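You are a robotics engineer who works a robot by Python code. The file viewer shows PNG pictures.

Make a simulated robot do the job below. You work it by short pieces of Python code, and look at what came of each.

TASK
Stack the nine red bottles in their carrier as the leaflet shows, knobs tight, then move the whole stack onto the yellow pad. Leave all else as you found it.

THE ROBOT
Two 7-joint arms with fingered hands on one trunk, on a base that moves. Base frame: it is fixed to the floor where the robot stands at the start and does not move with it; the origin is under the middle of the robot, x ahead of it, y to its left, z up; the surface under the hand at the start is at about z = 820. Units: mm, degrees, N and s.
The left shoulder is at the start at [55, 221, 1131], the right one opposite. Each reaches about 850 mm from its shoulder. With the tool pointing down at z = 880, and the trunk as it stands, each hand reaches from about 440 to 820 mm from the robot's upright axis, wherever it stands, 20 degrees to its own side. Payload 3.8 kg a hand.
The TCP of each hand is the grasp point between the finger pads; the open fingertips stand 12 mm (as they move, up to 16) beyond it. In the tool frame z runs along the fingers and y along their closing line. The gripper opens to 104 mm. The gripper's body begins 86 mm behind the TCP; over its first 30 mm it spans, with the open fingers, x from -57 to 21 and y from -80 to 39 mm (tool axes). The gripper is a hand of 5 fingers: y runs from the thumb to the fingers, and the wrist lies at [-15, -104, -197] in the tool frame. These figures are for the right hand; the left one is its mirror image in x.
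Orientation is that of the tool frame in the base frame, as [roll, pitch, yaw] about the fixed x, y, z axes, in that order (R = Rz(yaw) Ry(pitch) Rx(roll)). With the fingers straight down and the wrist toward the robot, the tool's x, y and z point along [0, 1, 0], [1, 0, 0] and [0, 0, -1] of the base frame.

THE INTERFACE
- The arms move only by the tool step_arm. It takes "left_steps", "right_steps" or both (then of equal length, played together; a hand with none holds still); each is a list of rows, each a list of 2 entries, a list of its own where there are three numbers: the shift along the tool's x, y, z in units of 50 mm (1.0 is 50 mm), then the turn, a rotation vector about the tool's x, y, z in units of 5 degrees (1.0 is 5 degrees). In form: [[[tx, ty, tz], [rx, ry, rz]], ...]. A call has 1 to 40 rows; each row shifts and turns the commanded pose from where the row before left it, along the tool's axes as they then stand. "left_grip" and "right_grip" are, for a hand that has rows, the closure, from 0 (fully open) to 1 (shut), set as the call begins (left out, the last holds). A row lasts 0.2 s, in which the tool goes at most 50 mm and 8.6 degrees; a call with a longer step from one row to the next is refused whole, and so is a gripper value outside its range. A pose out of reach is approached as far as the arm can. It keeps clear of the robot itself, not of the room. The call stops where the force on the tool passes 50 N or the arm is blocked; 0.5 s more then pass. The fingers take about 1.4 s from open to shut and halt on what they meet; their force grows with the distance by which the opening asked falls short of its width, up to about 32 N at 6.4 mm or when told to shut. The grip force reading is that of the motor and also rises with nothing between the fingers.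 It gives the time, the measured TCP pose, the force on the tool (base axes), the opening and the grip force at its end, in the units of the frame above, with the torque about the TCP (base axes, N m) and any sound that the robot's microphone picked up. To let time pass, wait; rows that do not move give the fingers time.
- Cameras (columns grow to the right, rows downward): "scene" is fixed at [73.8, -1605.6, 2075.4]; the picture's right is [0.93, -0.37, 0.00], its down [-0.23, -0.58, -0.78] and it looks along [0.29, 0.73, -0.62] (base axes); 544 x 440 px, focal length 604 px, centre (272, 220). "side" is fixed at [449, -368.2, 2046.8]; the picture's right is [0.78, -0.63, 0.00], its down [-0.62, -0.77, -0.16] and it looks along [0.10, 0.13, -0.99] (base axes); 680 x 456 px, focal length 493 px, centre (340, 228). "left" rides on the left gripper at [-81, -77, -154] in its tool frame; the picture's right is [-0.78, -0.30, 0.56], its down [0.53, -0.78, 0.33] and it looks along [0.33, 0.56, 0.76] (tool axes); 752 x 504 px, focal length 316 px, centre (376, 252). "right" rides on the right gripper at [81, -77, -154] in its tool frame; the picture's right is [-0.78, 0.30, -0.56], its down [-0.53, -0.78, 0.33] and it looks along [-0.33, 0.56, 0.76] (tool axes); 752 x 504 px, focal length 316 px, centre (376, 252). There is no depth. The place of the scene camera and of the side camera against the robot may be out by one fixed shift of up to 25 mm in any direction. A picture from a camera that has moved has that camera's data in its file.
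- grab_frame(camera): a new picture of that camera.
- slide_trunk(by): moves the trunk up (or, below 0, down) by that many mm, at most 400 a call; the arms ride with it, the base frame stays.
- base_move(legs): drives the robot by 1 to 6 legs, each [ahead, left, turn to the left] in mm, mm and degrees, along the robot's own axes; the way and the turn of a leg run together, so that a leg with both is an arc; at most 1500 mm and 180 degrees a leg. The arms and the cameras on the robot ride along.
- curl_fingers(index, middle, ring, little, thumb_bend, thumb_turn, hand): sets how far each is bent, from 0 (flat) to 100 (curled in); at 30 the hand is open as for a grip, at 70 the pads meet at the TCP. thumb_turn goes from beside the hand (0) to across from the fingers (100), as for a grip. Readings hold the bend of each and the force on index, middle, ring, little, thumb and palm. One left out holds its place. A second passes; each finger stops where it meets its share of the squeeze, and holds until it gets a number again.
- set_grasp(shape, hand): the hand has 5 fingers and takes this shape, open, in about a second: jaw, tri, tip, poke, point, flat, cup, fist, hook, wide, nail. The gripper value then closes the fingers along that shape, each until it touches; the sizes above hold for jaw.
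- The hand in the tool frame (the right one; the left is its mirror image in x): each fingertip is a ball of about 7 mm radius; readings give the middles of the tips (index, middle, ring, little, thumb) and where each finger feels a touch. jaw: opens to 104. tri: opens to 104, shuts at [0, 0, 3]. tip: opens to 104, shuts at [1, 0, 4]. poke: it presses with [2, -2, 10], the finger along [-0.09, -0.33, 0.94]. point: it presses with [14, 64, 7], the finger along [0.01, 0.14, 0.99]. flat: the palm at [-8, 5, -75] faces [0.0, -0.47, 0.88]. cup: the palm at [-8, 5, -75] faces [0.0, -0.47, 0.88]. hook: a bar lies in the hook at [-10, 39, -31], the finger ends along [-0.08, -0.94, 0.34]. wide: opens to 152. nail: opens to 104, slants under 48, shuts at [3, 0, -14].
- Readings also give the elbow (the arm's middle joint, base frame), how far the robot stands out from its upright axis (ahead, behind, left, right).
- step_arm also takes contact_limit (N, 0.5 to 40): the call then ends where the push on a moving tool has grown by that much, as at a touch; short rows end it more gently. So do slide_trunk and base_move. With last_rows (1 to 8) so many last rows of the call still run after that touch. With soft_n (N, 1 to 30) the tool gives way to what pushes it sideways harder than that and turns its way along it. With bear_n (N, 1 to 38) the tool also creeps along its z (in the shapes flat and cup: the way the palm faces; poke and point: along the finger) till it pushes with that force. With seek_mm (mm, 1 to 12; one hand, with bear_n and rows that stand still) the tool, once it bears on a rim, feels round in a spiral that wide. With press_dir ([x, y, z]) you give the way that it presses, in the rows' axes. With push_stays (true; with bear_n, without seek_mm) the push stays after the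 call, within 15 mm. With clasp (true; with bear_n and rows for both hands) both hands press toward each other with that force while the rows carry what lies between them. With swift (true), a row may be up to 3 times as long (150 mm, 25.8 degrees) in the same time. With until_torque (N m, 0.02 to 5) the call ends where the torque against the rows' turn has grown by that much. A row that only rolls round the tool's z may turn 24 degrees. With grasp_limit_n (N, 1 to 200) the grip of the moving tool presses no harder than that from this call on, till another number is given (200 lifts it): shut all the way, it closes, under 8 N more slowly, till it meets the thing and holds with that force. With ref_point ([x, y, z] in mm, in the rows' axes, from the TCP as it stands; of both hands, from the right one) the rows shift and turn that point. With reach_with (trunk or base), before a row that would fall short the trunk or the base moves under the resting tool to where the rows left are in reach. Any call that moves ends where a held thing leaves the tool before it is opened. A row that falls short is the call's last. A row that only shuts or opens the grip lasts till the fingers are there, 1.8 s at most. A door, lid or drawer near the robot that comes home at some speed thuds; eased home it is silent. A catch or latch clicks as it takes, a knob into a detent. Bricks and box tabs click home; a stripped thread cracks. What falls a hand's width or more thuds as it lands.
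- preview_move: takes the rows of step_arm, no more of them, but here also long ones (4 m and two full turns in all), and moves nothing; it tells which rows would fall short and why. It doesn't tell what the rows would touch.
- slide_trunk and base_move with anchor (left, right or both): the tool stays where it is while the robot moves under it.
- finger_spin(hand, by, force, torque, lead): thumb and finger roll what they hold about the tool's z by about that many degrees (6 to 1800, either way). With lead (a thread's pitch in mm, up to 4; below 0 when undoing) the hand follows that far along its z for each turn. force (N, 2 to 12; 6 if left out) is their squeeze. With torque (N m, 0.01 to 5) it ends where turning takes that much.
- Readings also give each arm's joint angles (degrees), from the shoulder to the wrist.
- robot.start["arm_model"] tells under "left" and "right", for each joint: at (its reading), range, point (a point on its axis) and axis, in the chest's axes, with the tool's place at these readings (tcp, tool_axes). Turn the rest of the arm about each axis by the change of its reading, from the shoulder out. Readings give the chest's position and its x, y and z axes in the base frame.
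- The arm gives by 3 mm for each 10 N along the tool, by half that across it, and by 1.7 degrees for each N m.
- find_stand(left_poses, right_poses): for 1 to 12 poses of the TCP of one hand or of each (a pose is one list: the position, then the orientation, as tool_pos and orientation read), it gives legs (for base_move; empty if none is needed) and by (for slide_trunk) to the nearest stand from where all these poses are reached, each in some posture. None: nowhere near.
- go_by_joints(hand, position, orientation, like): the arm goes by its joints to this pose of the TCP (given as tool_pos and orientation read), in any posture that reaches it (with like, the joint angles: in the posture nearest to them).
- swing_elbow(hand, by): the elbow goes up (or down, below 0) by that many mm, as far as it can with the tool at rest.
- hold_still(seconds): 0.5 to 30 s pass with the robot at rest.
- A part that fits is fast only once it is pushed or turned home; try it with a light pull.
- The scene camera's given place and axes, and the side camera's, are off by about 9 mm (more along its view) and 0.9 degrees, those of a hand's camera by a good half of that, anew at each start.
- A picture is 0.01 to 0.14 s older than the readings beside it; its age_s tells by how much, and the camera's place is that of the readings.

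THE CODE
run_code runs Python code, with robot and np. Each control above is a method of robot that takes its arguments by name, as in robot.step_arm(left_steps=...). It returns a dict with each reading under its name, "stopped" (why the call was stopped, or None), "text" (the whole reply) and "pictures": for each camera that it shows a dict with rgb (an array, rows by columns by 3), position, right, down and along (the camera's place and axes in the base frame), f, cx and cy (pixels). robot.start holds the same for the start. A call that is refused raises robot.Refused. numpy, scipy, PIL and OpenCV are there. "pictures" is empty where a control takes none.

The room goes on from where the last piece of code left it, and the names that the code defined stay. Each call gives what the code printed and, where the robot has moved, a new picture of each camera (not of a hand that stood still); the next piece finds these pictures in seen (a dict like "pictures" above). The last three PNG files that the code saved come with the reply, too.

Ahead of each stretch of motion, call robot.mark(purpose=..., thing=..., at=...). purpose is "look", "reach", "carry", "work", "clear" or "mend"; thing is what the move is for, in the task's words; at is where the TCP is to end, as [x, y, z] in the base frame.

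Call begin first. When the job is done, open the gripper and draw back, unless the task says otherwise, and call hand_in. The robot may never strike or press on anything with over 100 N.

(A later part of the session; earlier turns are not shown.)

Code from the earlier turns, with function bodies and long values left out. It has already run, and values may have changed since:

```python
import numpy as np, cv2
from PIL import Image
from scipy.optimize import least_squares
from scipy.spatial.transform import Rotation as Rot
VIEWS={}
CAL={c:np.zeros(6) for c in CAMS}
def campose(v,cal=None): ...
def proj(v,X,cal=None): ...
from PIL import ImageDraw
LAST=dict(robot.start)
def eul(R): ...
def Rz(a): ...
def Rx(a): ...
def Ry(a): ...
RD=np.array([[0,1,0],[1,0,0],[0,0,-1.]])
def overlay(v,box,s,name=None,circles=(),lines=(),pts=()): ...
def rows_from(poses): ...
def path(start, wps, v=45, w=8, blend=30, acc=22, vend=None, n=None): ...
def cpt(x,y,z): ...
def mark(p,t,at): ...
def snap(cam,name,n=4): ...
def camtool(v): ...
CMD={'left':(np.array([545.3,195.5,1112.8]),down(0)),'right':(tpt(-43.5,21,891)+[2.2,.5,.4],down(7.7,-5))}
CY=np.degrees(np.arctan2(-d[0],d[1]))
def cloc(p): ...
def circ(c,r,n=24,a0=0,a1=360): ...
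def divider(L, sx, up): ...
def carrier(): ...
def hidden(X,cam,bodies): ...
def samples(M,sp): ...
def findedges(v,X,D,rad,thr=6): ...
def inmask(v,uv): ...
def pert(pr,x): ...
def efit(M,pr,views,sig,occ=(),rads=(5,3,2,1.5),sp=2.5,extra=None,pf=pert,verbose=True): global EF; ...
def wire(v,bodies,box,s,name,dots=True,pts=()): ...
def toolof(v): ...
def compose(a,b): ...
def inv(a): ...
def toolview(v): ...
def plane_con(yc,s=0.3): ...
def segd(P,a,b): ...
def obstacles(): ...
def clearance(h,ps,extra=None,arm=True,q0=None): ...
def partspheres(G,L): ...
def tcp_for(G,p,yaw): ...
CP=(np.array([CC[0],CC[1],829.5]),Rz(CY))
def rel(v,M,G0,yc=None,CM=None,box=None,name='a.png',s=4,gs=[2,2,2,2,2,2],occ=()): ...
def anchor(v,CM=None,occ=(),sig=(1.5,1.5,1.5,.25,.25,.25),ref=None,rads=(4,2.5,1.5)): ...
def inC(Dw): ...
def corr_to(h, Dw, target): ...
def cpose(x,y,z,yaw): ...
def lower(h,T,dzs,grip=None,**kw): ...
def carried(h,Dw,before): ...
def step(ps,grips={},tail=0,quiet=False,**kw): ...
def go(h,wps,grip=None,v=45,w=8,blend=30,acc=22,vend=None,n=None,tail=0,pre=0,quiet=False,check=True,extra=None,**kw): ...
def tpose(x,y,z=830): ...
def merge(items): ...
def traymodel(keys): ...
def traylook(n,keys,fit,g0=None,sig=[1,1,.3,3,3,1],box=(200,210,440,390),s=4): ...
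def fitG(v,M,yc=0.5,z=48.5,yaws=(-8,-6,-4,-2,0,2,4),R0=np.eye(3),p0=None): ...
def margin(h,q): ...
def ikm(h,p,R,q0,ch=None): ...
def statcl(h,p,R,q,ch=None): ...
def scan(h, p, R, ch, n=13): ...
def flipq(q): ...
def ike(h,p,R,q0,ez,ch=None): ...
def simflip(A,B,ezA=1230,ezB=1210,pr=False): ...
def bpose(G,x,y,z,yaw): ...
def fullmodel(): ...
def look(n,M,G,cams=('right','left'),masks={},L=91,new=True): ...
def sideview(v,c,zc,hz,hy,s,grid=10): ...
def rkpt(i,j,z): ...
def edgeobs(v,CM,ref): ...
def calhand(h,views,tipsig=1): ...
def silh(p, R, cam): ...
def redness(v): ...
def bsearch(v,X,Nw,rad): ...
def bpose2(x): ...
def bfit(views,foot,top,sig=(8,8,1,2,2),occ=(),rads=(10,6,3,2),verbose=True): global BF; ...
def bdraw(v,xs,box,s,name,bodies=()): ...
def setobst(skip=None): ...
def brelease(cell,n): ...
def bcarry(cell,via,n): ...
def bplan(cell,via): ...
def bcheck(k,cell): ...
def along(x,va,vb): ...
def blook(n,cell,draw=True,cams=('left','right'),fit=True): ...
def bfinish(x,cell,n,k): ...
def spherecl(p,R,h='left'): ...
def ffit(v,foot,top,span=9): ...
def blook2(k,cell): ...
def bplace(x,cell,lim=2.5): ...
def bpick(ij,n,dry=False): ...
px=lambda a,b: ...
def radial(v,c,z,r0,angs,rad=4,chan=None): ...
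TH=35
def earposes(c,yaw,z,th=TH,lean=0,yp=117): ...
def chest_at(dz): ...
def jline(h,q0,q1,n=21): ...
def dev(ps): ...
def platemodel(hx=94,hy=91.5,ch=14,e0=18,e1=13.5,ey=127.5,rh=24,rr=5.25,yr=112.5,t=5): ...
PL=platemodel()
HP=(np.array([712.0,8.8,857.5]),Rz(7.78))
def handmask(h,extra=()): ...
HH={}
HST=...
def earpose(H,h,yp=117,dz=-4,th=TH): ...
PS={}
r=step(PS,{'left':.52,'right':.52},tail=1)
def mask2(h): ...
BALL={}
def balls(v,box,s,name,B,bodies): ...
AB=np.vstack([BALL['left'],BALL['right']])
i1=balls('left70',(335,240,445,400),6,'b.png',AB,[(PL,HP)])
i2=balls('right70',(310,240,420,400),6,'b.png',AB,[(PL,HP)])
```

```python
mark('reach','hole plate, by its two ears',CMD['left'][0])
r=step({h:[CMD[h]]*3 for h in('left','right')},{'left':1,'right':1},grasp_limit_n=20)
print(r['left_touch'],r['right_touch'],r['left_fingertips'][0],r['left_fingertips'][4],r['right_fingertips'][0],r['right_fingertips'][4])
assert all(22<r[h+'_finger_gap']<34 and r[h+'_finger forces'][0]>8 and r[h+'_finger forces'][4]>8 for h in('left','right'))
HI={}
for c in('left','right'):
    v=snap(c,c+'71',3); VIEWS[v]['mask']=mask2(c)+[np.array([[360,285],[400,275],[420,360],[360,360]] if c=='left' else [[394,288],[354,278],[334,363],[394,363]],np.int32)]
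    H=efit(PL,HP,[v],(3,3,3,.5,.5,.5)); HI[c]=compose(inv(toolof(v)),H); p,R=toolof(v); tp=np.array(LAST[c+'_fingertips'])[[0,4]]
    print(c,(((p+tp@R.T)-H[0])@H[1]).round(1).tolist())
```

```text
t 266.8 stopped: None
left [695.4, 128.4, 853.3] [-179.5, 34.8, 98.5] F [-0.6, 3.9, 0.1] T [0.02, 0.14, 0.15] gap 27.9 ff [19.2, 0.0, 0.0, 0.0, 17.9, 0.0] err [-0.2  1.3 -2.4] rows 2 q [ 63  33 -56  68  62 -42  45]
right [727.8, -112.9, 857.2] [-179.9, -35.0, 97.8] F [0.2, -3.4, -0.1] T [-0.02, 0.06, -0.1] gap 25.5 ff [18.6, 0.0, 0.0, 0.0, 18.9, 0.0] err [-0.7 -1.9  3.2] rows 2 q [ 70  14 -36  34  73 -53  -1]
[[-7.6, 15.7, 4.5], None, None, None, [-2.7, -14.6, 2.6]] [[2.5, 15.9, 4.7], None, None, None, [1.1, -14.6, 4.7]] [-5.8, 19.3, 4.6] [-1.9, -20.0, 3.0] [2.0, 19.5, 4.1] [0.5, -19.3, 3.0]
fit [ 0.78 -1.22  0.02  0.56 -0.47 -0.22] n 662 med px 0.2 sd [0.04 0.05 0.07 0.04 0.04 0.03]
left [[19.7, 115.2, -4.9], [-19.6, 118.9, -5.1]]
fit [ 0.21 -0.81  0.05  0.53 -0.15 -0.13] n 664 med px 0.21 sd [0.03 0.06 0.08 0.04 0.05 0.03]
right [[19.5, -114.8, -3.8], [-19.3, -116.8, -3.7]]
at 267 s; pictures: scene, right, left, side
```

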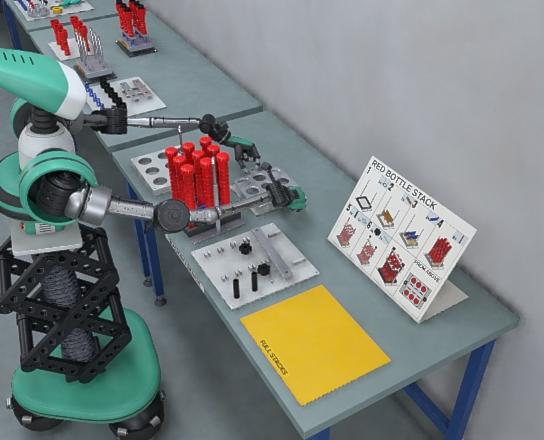

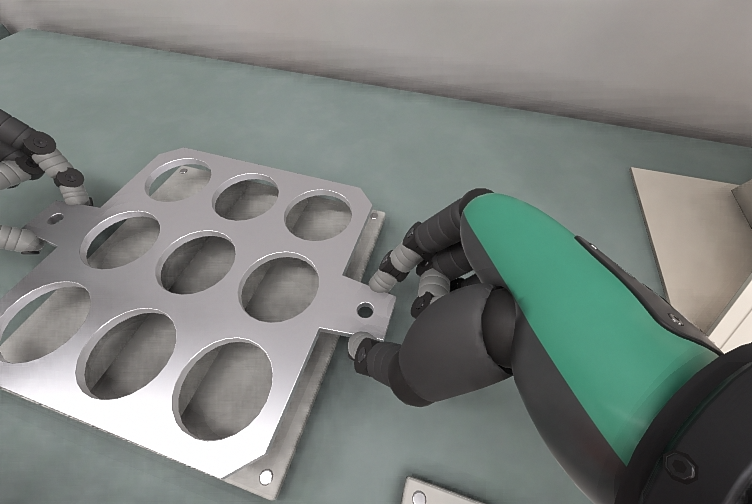

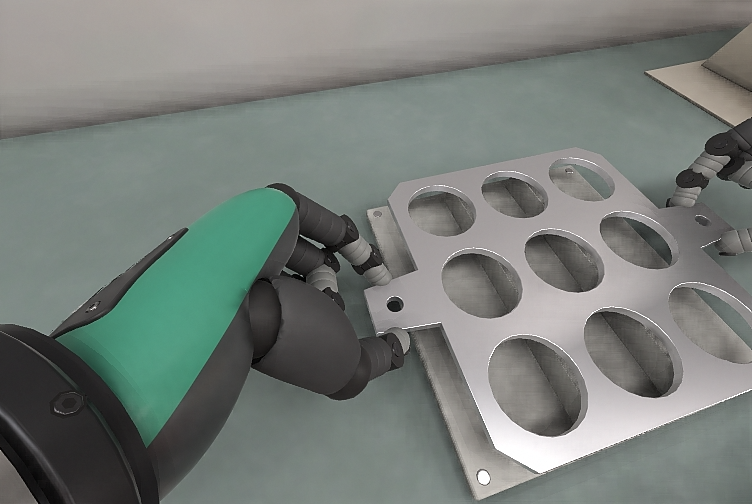

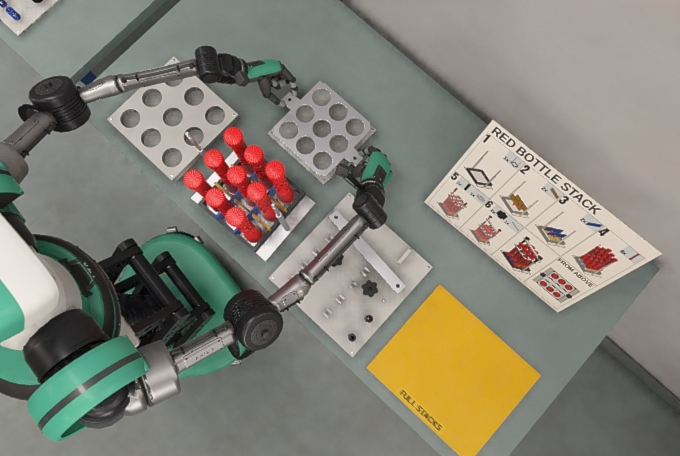

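```python
PLc=(HP[0].copy(),HP[1].copy()); OFF={h:compose(inv(PLc),CMD[h]) for h in('left','right')}
def both(ps): return {h:[compose(p,OFF[h]) for p in ps] for h in OFF}
def pstep(ps,**kw):
    global PLc
    r=step(both(ps),**kw)
    PLc=ps[-1] if r['stopped'] is None else compose(CMD['right'],inv(OFF['right']))
    return r
RC=Rz(CY)
wps=[(HP[0]+[0,0,35],HP[1]),(np.array([690,6,1085.]),HP[1]),(np.array([625,0,1140.]),Rz(8.6)),(cpt(12,0,1138),RC),(cpt(0,0,1124),RC)]
ps=path(PLc,wps+[(cpt(0,0,1017),RC)],v=40,acc=12,blend=20); B=both(ps)
print(robot.preview_move(left_steps=rows_from(B['left']),right_steps=rows_from(B['right']))['text'][:500])
for h in B: print(h,clearance(h,B[h]), ikm(h,*B[h][-1],np.array(LAST[h+'_joint angles']))[0].round())
mark('carry','hole plate, onto the rods',both([(cpt(0,0,1017),RC)])['left'][0][0])
r=pstep(path(PLc,[HP[0]+[0,0,25]],v=12,acc=6),tail=2)
print(r['left_mean force'],r['right_mean force'])
for h in('left','right'): print(r[h+'_fingertips'][0],r[h+'_fingertips'][4],r[h+'_touch'])
```

```text
every row is in reach
left fingertips at the last pose, as now bent (base frame): [[462.0, 92.0, 1015.0], [432.0, 133.0, 1055.0], [425.0, 149.0, 1052.0], [423.0, 162.0, 1050.0], [423.0, 89.0, 1014.0]]
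right fingertips at the last pose, as now bent (base frame): [[505.0, -134.0, 1014.0], [489.0, -180.0, 1055.0], [490.0, -198.0, 1052.0], [491.0, -210.0, 1050.0], [467.0, -142.0, 1014.0]]
left {'rodL': (8, 13, 3), 'c11': (37, 17, 0), 'c01': (38, 15, 0), 'c-11': (36, 17, 3)} [ 55.  65. -42. 140.  53. -70.  90.]
right {'rodR': (8, 13, 3), 'c1-1': (38, 17, 0), 'c0-1': (40, 17, 0), 'c-1-1': (37, 15, 3)} [ 39.  52. -18. 120.  75. -72.  42.]
t 268.1 stopped: None
left [694.8, 126.2, 877.7] [-179.9, 35.0, 97.8] F [0.1, 1.6, -1.6] T [0.01, 0.0, -0.01] gap 25.8 ff [17.8, 0.0, 0.0, 0.1, 18.3, 0.1] err [-0.8 -0.9 -3. ] rows 4 q [ 64  34 -55  71  62 -45  46]
right [727.9, -111.9, 880.0] [179.8, -35.0, 98.0] F [-0.3, -1.9, -1.6] T [-0.02, 0.04, -0.07] gap 25.0 ff [18.2, 0.0, 0.1, 0.0, 17.9, 0.1] err [-0.6 -0.9  1. ] rows 4 q [ 70  16 -36  39  72 -55   3]
[-0.67, 1.22, -1.73] [0.48, -1.64, -1.93]
[-2.3, 19.4, 3.9] [-1.9, -20.0, 3.0] [[-2.0, 16.5, 4.5], None, None, None, [-3.0, -15.8, 3.2]]
[2.0, 19.5, 4.1] [0.5, -19.3, 3.0] [[3.9, 15.8, 3.8], None, None, None, [2.2, -14.1, 3.2]]
at 268 s; pictures: scene, right, left, side
```

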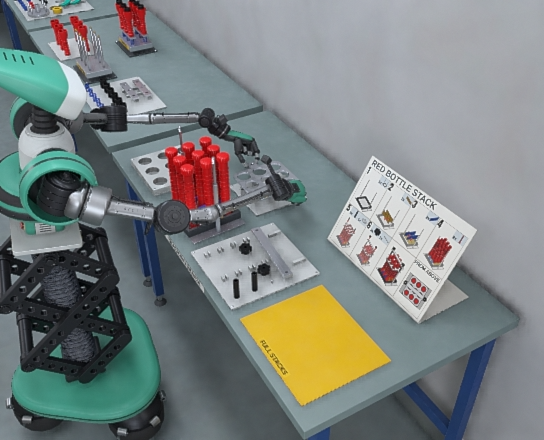

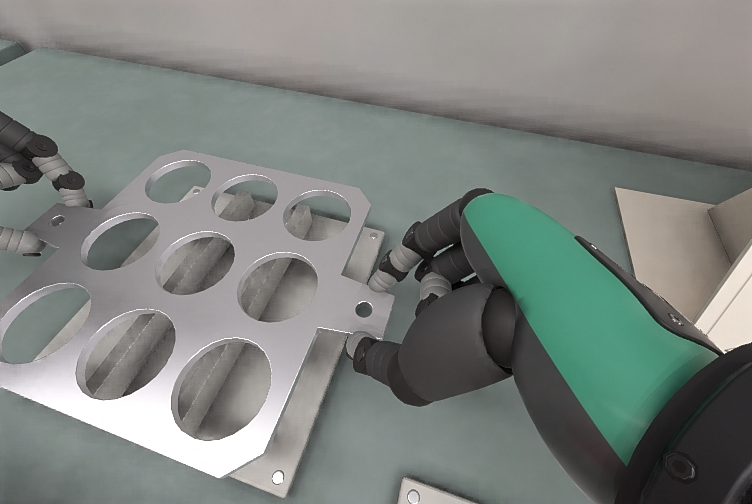

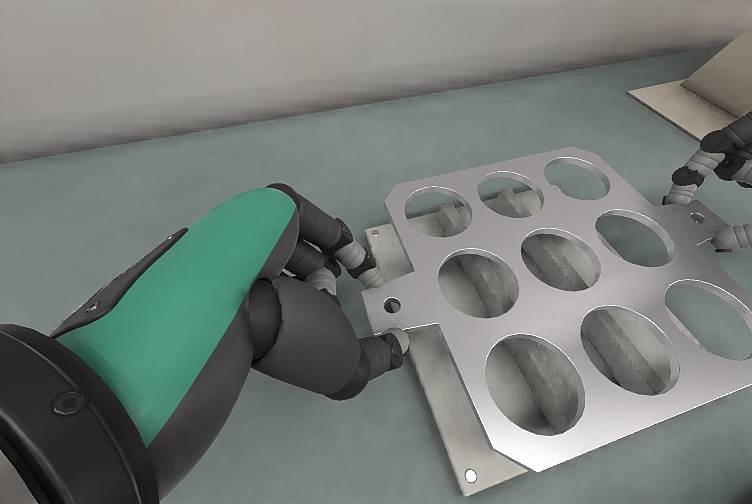

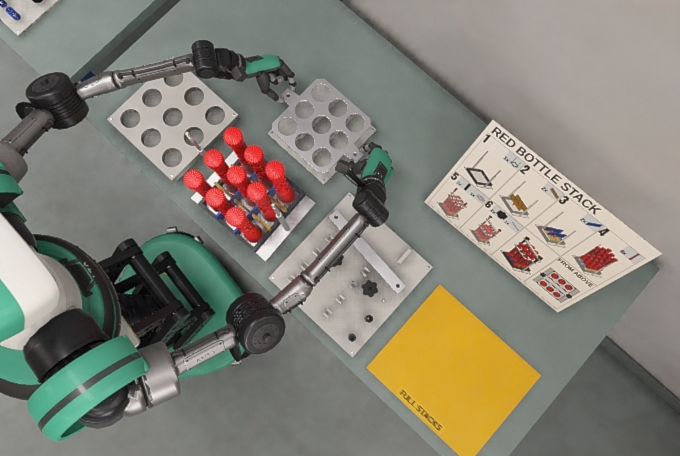

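```python
wps=[(np.array([692,6,1090.]),HP[1]),(np.array([630,0,1146.]),Rz(8.6)),(cpt(4,0,1146),RC),(cpt(0,0,1125),RC)]
ps=path(PLc,wps,v=36,acc=9,blend=22); B=both(ps)
for h in B: print(h,clearance(h,B[h]))
r=pstep(ps,tail=2)
print(r['left_mean force'],r['right_mean force'])
for h in('left','right'): print(r[h+'_fingertips'][0],r[h+'_fingertips'][4],r[h+'_touch'])
for c in('left','right','side','scene'): snap(c,c+'72',4)
```

```text
left {'rodL': (17, 13, 3)}
right {'rodR': (16, 13, 3)}
t 272.3 stopped: None
left [442.1, 96.8, 1124.1] [-179.9, 34.9, 100.5] F [-0.9, 1.7, -1.3] T [0.0, 0.03, -0.04] gap 26.0 ff [18.2, 0.0, 0.0, 0.1, 18.3, 0.1] err [-0.3  1.   0.9] rows 17 q [ 77  60 -42 135  70 -81  90]
right [484.8, -143.1, 1124.8] [-179.7, -35.2, 100.6] F [0.4, -0.3, -0.4] T [-0.03, 0.0, -0.02] gap 25.1 ff [17.7, 0.0, 0.1, 0.0, 17.6, 0.1] err [-2.1 -2.8  3.3] rows 17 q [ 60  51 -21 115  83 -84  48]
[-0.4, 0.74, -1.84] [0.55, -0.85, -1.62]
[-2.3, 19.4, 3.9] [-1.5, -19.1, 2.1] [[-2.1, 16.6, 3.9], None, None, None, [-2.0, -14.5, 2.8]]
[2.9, 19.3, 4.3] [2.8, -18.5, 3.6] [[3.1, 16.2, 4.2], None, None, None, [2.8, -15.2, 2.9]]
at 272 s; pictures: scene, right, left, side
```

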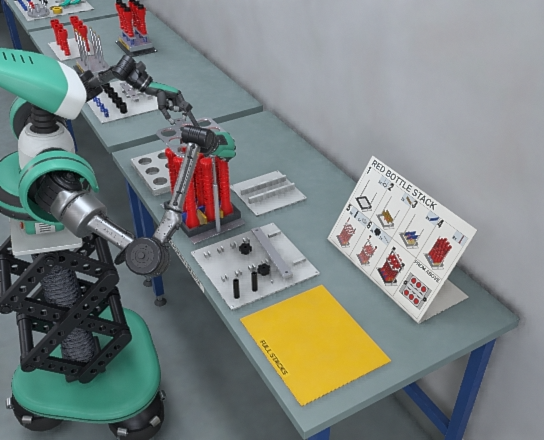

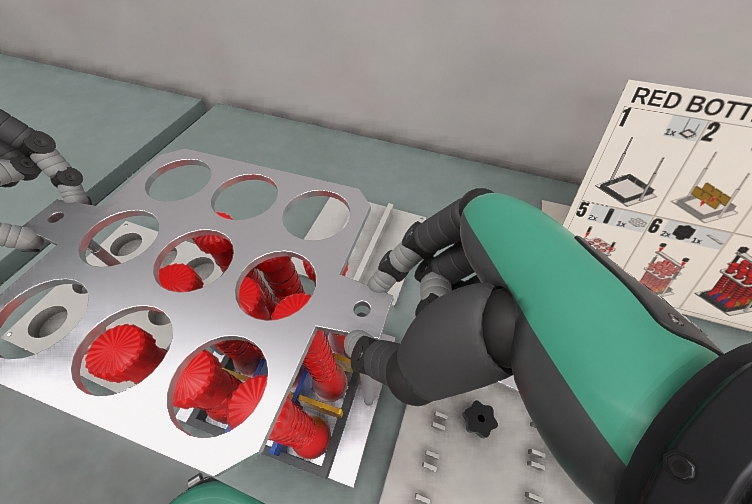

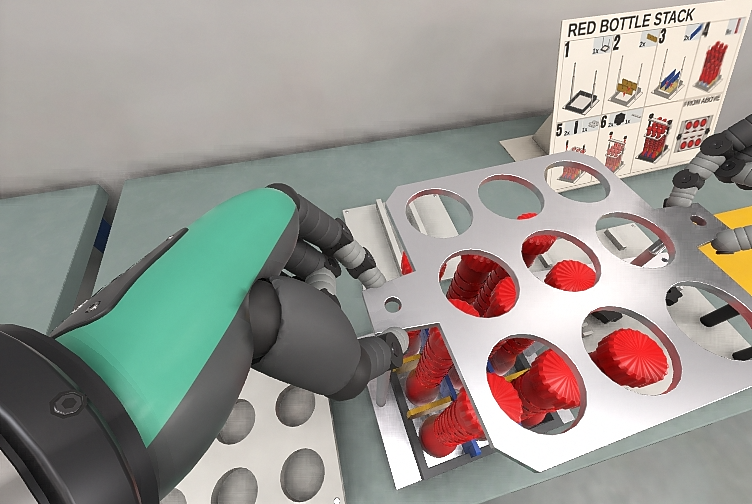

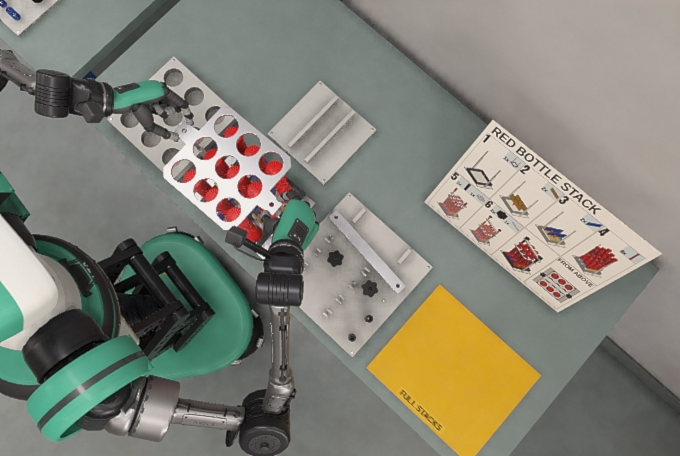

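```python
def sbs(ims,name): 
    h=max(i.size[1] for i in ims); o=Image.new('RGB',(sum(i.size[0] for i in ims),h)); x=0
    for i in ims: o.paste(i,(x,0)); x+=i.size[0]
    o.save(name)
sbs([overlay('left72',(355,270,445,420),7),overlay('right72',(310,270,400,420),7)],'a.png')
sbs([overlay('left72',(600,195,720,285),6),overlay('right72',(35,195,155,285),6)],'b.png')
overlay('side72',(150,90,320,260),7,'c.png')
```

```text
at 272 s; pictures: a.png, b.png, c.png
```

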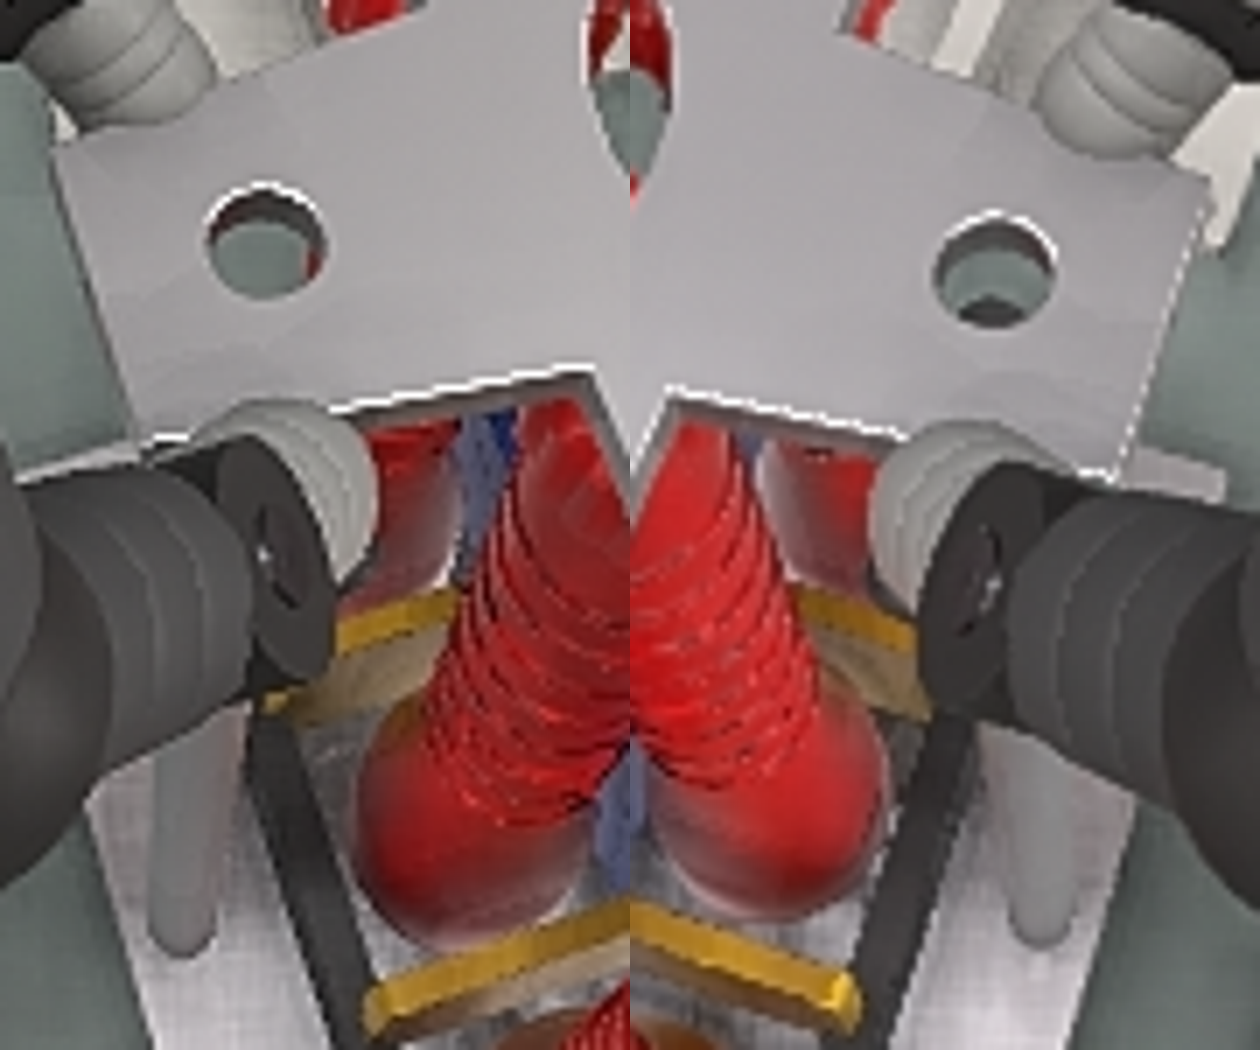

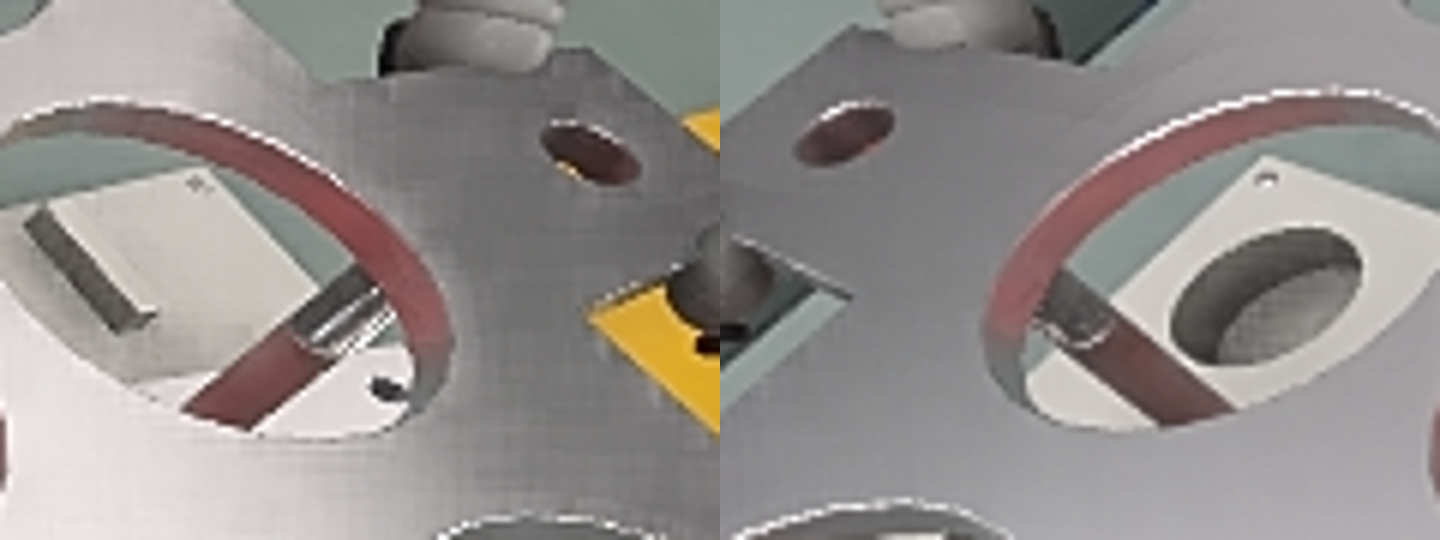

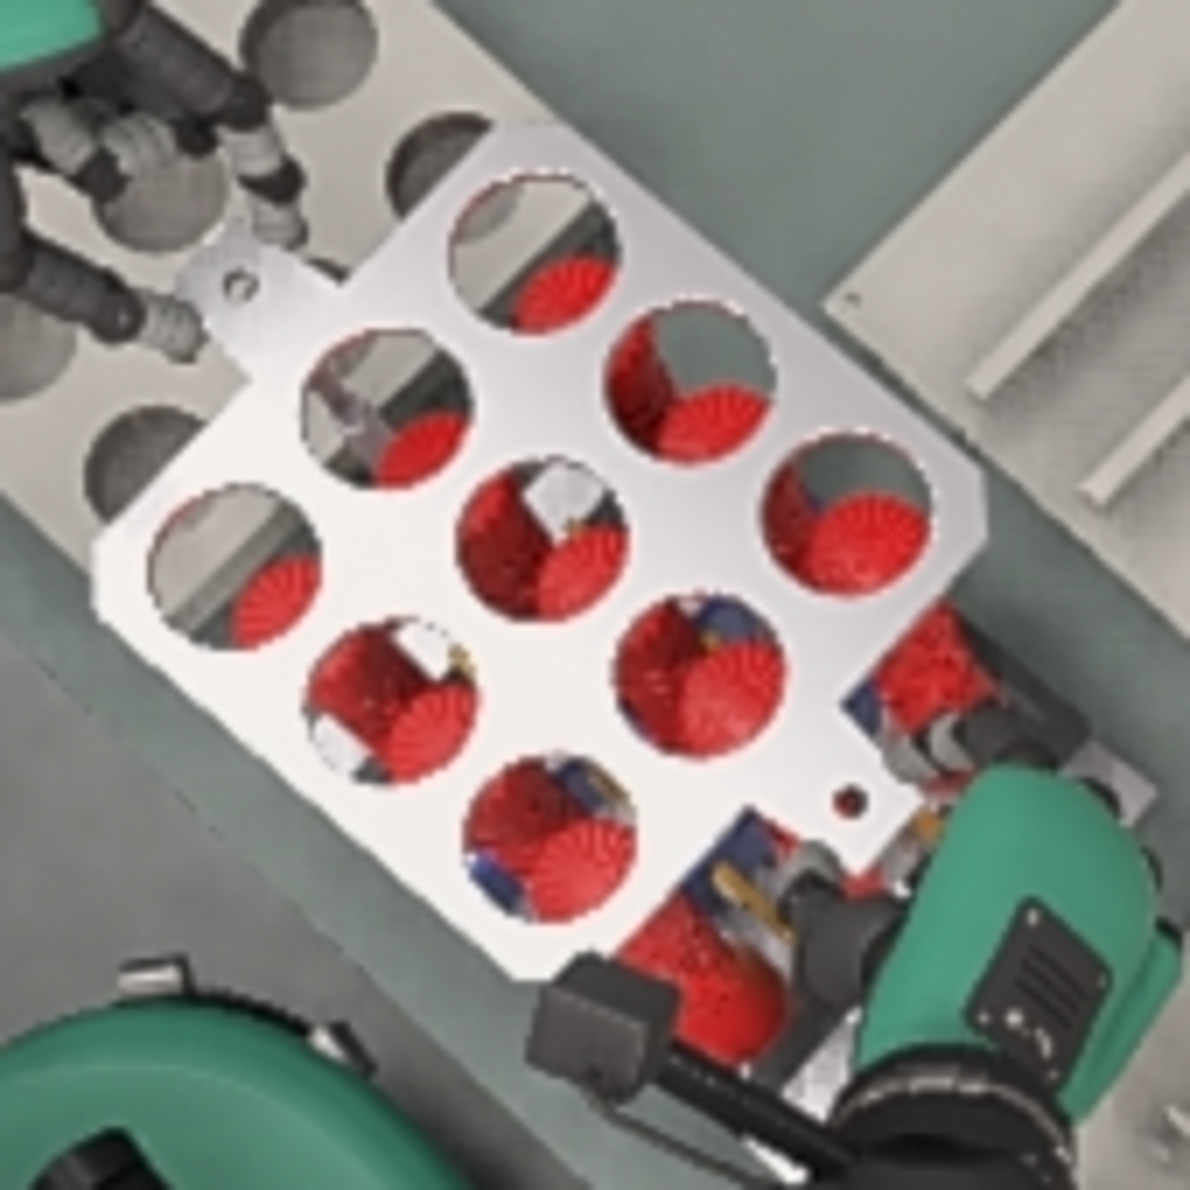

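```python
from matplotlib.path import Path as MPath
```

```text
Traceback (most recent call last):
  File "code132", line 1, in <module>
    from matplotlib.path import Path as MPath
ModuleNotFoundError: No module named 'matplotlib'
at 272 s; pictures: none, as the robot has not moved
```

```python
def inpoly(poly,Q): P=np.array(poly,np.float32); return np.array([cv2.pointPolygonTest(P,(float(a),float(b)),True) for a,b in Q])
def plate_hides(X,cam,H,m=1.0,t=6):
    a=(X-H[0])@H[1]; c=(cam-H[0])@H[1]; hid=np.zeros(len(X),bool)
    for z in(0,-t):
        u=(z-c[2])/(a[:,2]-c[2]); Q=(c+(a-c)*u[:,None])[:,:2]; ins=inpoly(PL['poly'],Q)>-m
        for i in(-1,0,1):
            for j in(-1,0,1): ins&=np.hypot(Q[:,0]-60*i,Q[:,1]-58*j)>24-m
        hid|=ins&(u<1)&(u>0)
    return hid
FING={'left':[np.array([[345,255],[380,262],[392,285],[360,296]]),np.array([[372,326],[408,322],[414,360],[372,372]]),np.array([[660,150],[752,100],[752,262],[708,258],[708,228],[725,222],[700,212],[660,212]])],
      'right':[np.array([[409,258],[372,262],[364,285],[396,298]]),np.array([[382,328],[346,326],[340,363],[382,375]]),np.array([[94,150],[0,100],[0,262],[48,258],[48,226],[28,220],[55,208],[94,208]])]}
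def platein(v,H0):
    c=VIEWS[v]['cam']; VIEWS[v]['mask']=mask2(c)[:1]+FING[c]; VIEWS[v].pop('corr',None)
    H=efit(PL,H0,[v],(3,3,3,.7,.7,.7),rads=(5,3,2,1.2)); return H
def setcam(v,Hseen,Htrue):
    A=compose(Htrue,inv(Hseen)); V=VIEWS[v]; pos0=V['pos']+V['R']@CAL[V['cam']][:3]
    V['corr']=np.concatenate([A[0]+A[1]@pos0-pos0,np.degrees(Rot.from_matrix(A[1]).as_rotvec())])
def rodsil(cam,zs,r,y):
    c=cloc(cam); d=np.array([0,y])-c[:2]; L=np.linalg.norm(d); d/=L; n=np.array([-d[1],d[0]]); k=r/L
    return np.array([cpt(*(np.array([0,y])+s*r*np.sqrt(1-k*k)*n-d*r*k),z) for s in(1,-1) for z in zs])
HS_={c:platein(c+'72',compose(toolof(c+'72') if 'corr' not in VIEWS[c+'72'] else camtool(c+'72'),HI[c])) for c in('left','right')}
for c in HS_: print(c,cloc(HS_[c][0]).round(1),np.round(eul(HS_[c][1]),2))
VIEWS['side72']['mask']=[np.array([[222,222],[252,222],[262,205],[275,190],[320,190],[320,270],[222,270]]),np.array([[150,90],[198,90],[198,126],[183,122],[176,134],[182,143],[150,150]])]
H0=((HS_['left'][0]+HS_['right'][0])/2,Rz(CY))
Hs=efit(PL,H0,['side72'],(3,3,.05,.05,.05,1),rads=(3,2,1.2)); print('side',cloc(Hs[0]).round(2),np.round(eul(Hs[1]),2))
for c in HS_: setcam(c+'72',HS_[c],Hs)
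def drawrods(v,box,s):
    im=wire(v,[(fullmodel(),CP)],box,s,'tmp.png'); d=ImageDraw.Draw(im); cp=campose(v)[0]
    for y in(112.5,-112.5):
        X=np.vstack([rodsil(cp,np.arange(1013,1108,2),4,y),rodsil(cp,np.arange(830,1012,3),6,y),[cpt(4*np.cos(a),y+4*np.sin(a),z) for a in np.arange(0,6.3,.3) for z in(1107.5,1087)]])
        for a,b in proj(v,X): d.rectangle([(a-box[0])*s-1,(b-box[1])*s-1,(a-box[0])*s+1,(b-box[1])*s+1],fill=(0,255,255))
    return im
import os
sbs([drawrods('left72',(355,270,465,490),5),drawrods('right72',(290,270,400,490),5)],'a.png')
sbs([drawrods('left72',(620,205,720,285),7),drawrods('right72',(35,205,135,285),7)],'b.png'); os.remove('tmp.png')
```

```text
fit [ 0.95  1.2  -1.18 -0.27  1.68  0.31] n 674 med px 0.23 sd [0.04 0.06 0.07 0.04 0.05 0.03]
fit [ 0.4   2.04 -0.09 -0.56  1.   -0.41] n 667 med px 0.21 sd [0.04 0.07 0.09 0.04 0.05 0.03]
left [  -0.2   -0.6 1126.4] [ 0.42  0.87 10.22]
right [  -2.    -3.3 1126.6] [ 0.29  1.21 10.21]
fit [-1.41  0.51  0.    0.02  0.04 -0.56] n 700 med px 0.21 sd [0.08 0.1  0.05 0.05 0.05 0.07]
side [  -2.39   -1.19 1126.47] [ 0.03  0.04 10.01]
at 272 s; pictures: a.png, b.png
```

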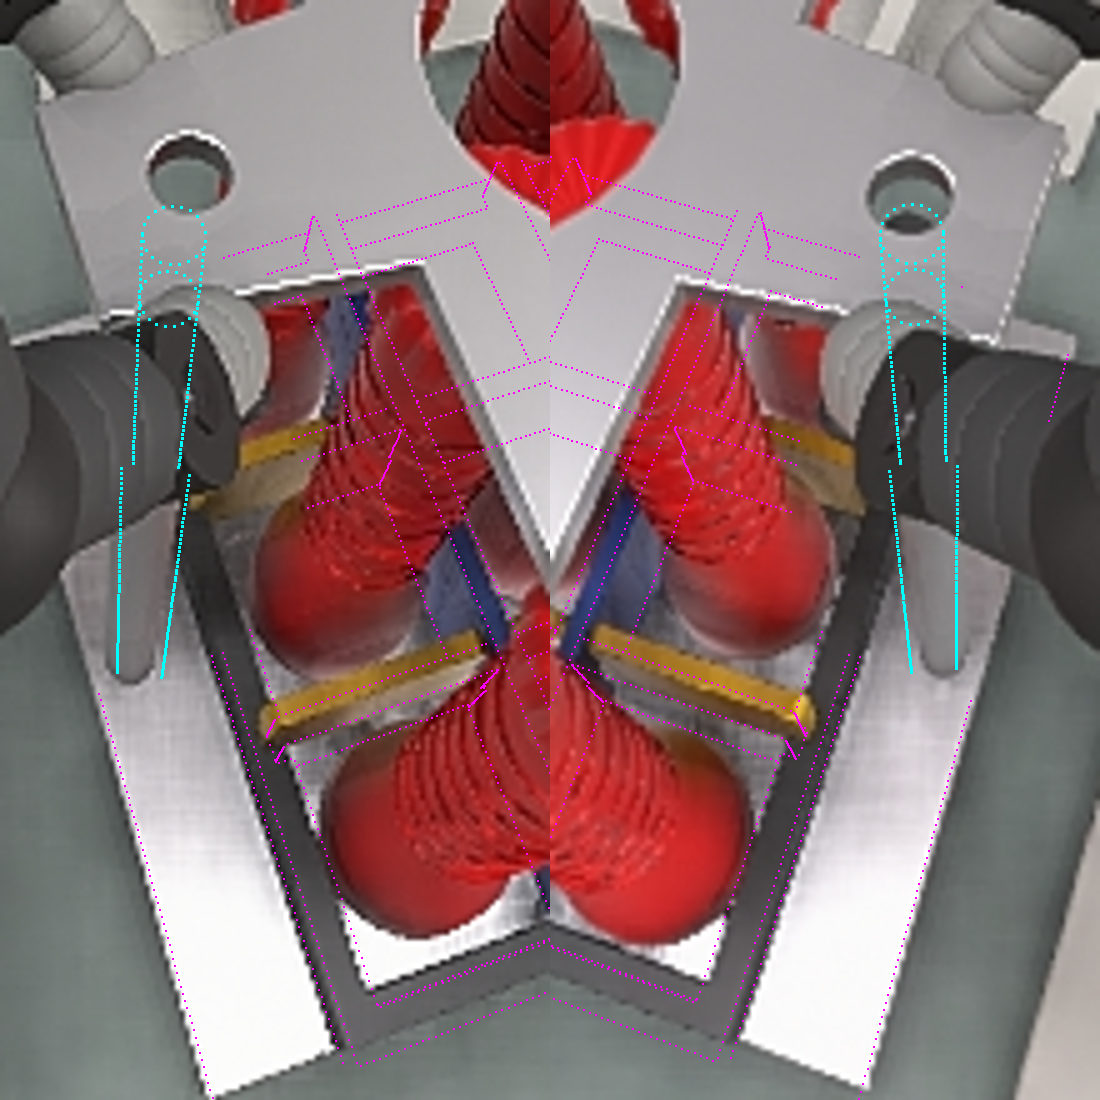

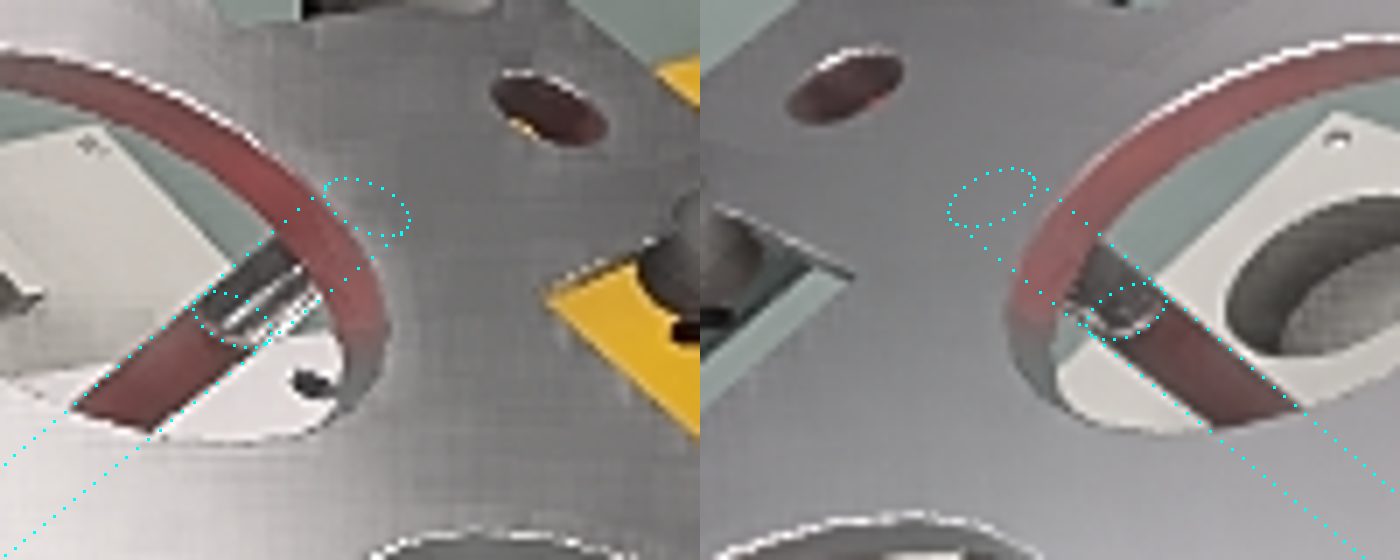

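```python
def jointfit(k,H0,HSeen,rads=(5,3,2,1.5),side=True):
    FM=fullmodel(); P,D=samples(FM,2.5); XC=CP[0]+P@CP[1].T; DC=D@CP[1].T; PP,DP=samples(PL,2.5); x=np.zeros(6)
    for rad in rads:
        H=pert(H0,x); data=[]
        for c in HSeen:
            v=f'{c}{k}'; setcam(v,HSeen[c],H); cp=campose(v)[0]
            rd=cv2.dilate((redness(v)>.3).astype(np.uint8),np.ones((5,5),np.uint8))
            ok=inmask(v,proj(v,XC))&~hidden(XC,cp,[(FM,CP)]); ok[ok]&=~plate_hides(XC[ok],cp,H,2); uv=proj(v,XC).astype(int); ok[ok]&=rd[uv[ok,1],uv[ok,0]]==0
            ok&=(P[:,1]*(1 if c=='left' else -1)>40)|(P[:,0]<-80)
            e,n,g=findedges(v,XC[ok],DC[ok],rad); data.append((c,XC[ok][g],e[g],n[g],1.0))
            y=-112.5 if c=='left' else 112.5; X=rodsil(cp,np.arange(1040,1086,1.),4,y); ok=~plate_hides(X,cp,H,2.5)&inmask(v,proj(v,X))
            if ok.sum():
                e,n,g=findedges(v,X[ok],np.tile([0,0,1.],(ok.sum(),1)),min(rad,3)); data.append((c,X[ok][g],e[g],n[g],.5))
        if side:
            vs=f'side{k}'; X=H[0]+PP@H[1].T; ok=inmask(vs,proj(vs,X)); es,ns,g=findedges(vs,X[ok],DP[ok]@H[1].T,min(rad,2)); Ps=PP[ok][g]; es=es[g]; ns=ns[g]
        def res(x):
            H=pert(H0,x); r=[]
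            for c in HSeen: setcam(f'{c}{k}',HSeen[c],H)
            for c,X,e,n,s in data: r.append(((proj(f'{c}{k}',X)-e)*n).sum(1)/s)
            if side: r.append(((proj(vs,H[0]+Ps@H[1].T)-es)*ns).sum(1)/2.5)
            return np.concatenate(r+[x/[3,3,2,1,1,1]])
        s=least_squares(res,x,loss='soft_l1'); x=s.x
    res(x); H=pert(H0,x); print('n',[len(d[1]) for d in data],'plate',cloc(H[0]).round(2),np.round(eul(Rz(-CY)@H[1]),2),'holes',[(cloc(H[0]+H[1]@[0,s*112.5,-6])-[0,s*112.5,0]).round(2).tolist() for s in(1,-1)])
    return H
H0=(Hs[0],Rz(10.1)@Ry(1.0)@Rx(.35))
Hn=jointfit(72,H0,HS_,side=False); Hj=jointfit(72,H0,HS_)
sbs([drawrods('left72',(355,270,465,490),5),drawrods('right72',(290,270,400,490),5)],'a.png')
sbs([drawrods('left72',(620,205,720,285),7),drawrods('right72',(35,205,135,285),7)],'b.png'); os.remove('tmp.png')
```

```text
n [301, 27, 304, 29] plate [  -1.7    -0.73 1129.36] [-0.09  1.   -0.61] holes [[-0.62, -0.74, 1123.18], [-2.99, -0.73, 1123.54]]
n [296, 27, 304, 31] plate [  -1.75   -1.79 1128.75] [ 0.15  0.99 -0.49] holes [[-0.88, -1.78, 1123.05], [-2.82, -1.77, 1122.45]]
at 272 s; pictures: a.png, b.png
```

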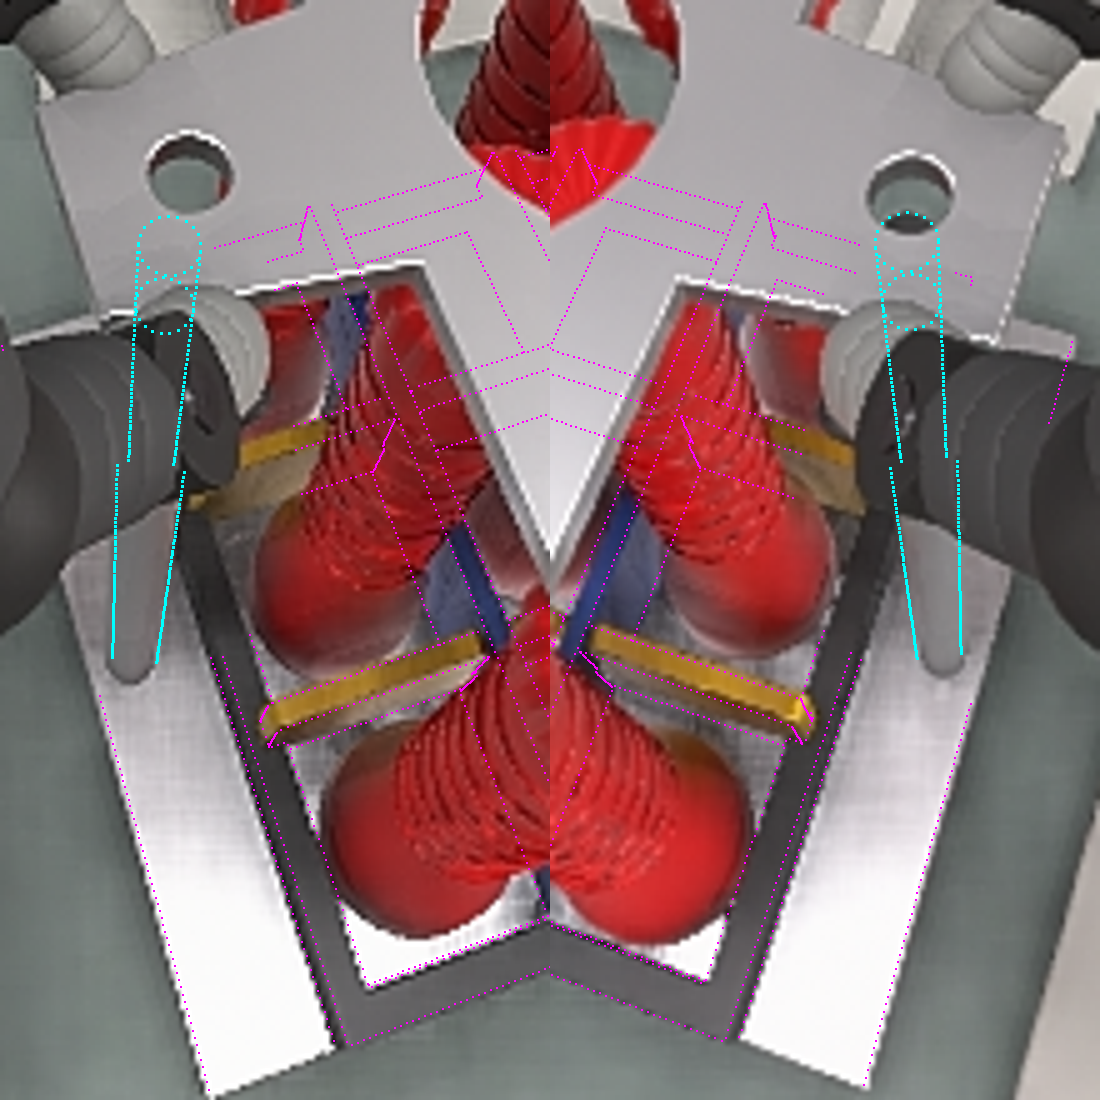

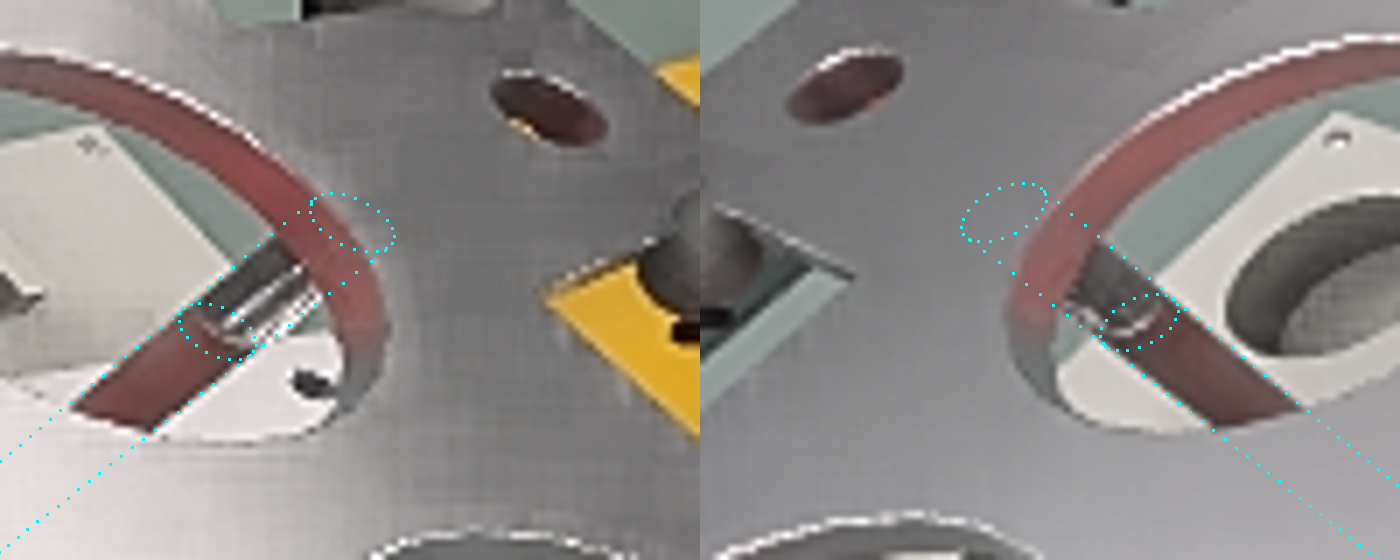

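```python
Hnow=(cpt(-2.05,-1.3,1126.5),Rz(CY-.53)@Ry(1.0)@Rx(.1))
def pcorr(Hnow,tgt): return compose(compose(tgt,inv(Hnow)),PLc)
T=pcorr(Hnow,(cpt(0,0,1117.5),RC))
r=pstep([PLc,(T[0]+[0,0,5],T[1]),(T[0]+[0,0,1.5],T[1]),T],tail=2)
print(r['left_mean force'],r['right_mean force'])
for c in('left','right','side'): snap(c,c+'73',4)
VIEWS['side73']['mask']=VIEWS['side72']['mask']
HI={c:compose(inv(camtool(c+'72')),HS_[c]) for c in HS_}
HS_={c:platein(c+'73',compose(camtool(c+'73'),HI[c])) for c in('left','right')}
H0=(cpt(0,0,1118.5),RC); Hj=jointfit(73,H0,HS_); Hn=jointfit(73,H0,HS_,side=False)
sbs([overlay('left73',(372,285,412,325),16),overlay('right73',(342,289,382,329),16)],'a.png')
sbs([drawrods('left73',(620,205,720,285),7),drawrods('right73',(35,205,135,285),7)],'b.png')
sbs([drawrods('left73',(372,285,412,325),16),drawrods('right73',(342,289,382,329),16)],'c.png'); os.remove('tmp.png')
```

```text
t 273.5 stopped: None
left [442.5, 98.7, 1113.5] [178.8, 35.0, 100.4] F [-0.5, 1.9, -2.3] T [0.03, -0.02, 0.01] gap 26.0 ff [18.2, 0.0, 0.0, 0.0, 18.4, 0.0] err [-0.7  1.4 -0.5] rows 3 q [ 75  62 -42 136  68 -80  90]
right [489.2, -139.4, 1116.0] [179.1, -35.0, 101.9] F [-0.3, -1.9, -1.3] T [0.02, -0.02, -0.01] gap 25.1 ff [18.0, 0.1, 0.0, 0.1, 17.9, 0.0] err [-0.6 -1.   3.2] rows 3 q [ 58  51 -21 115  82 -82  47]
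[-0.32, 2.01, -1.39] [0.22, -1.42, -1.64]
fit [ 0.23  0.35  0.58 -0.25 -0.16  0.18] n 678 med px 0.23 sd [0.05 0.06 0.08 0.04 0.05 0.03]
fit [-0.28 -0.22 -0.75 -0.18 -0.19  0.21] n 657 med px 0.22 sd [0.04 0.07 0.09 0.04 0.05 0.03]
n [309, 26, 289, 36] plate [   1.61    0.55 1119.26] [-0.18 -0.17  0.21] holes [[1.21, 0.53, 1112.9], [2.03, 0.53, 1113.62]]
n [308, 27, 287, 35] plate [   1.65    1.58 1119.95] [-0.43 -0.16  0.09] holes [[1.48, 1.53, 1113.11], [1.85, 1.54, 1114.79]]
at 274 s; pictures: scene, right, left, side, a.png, b.png, c.png
```

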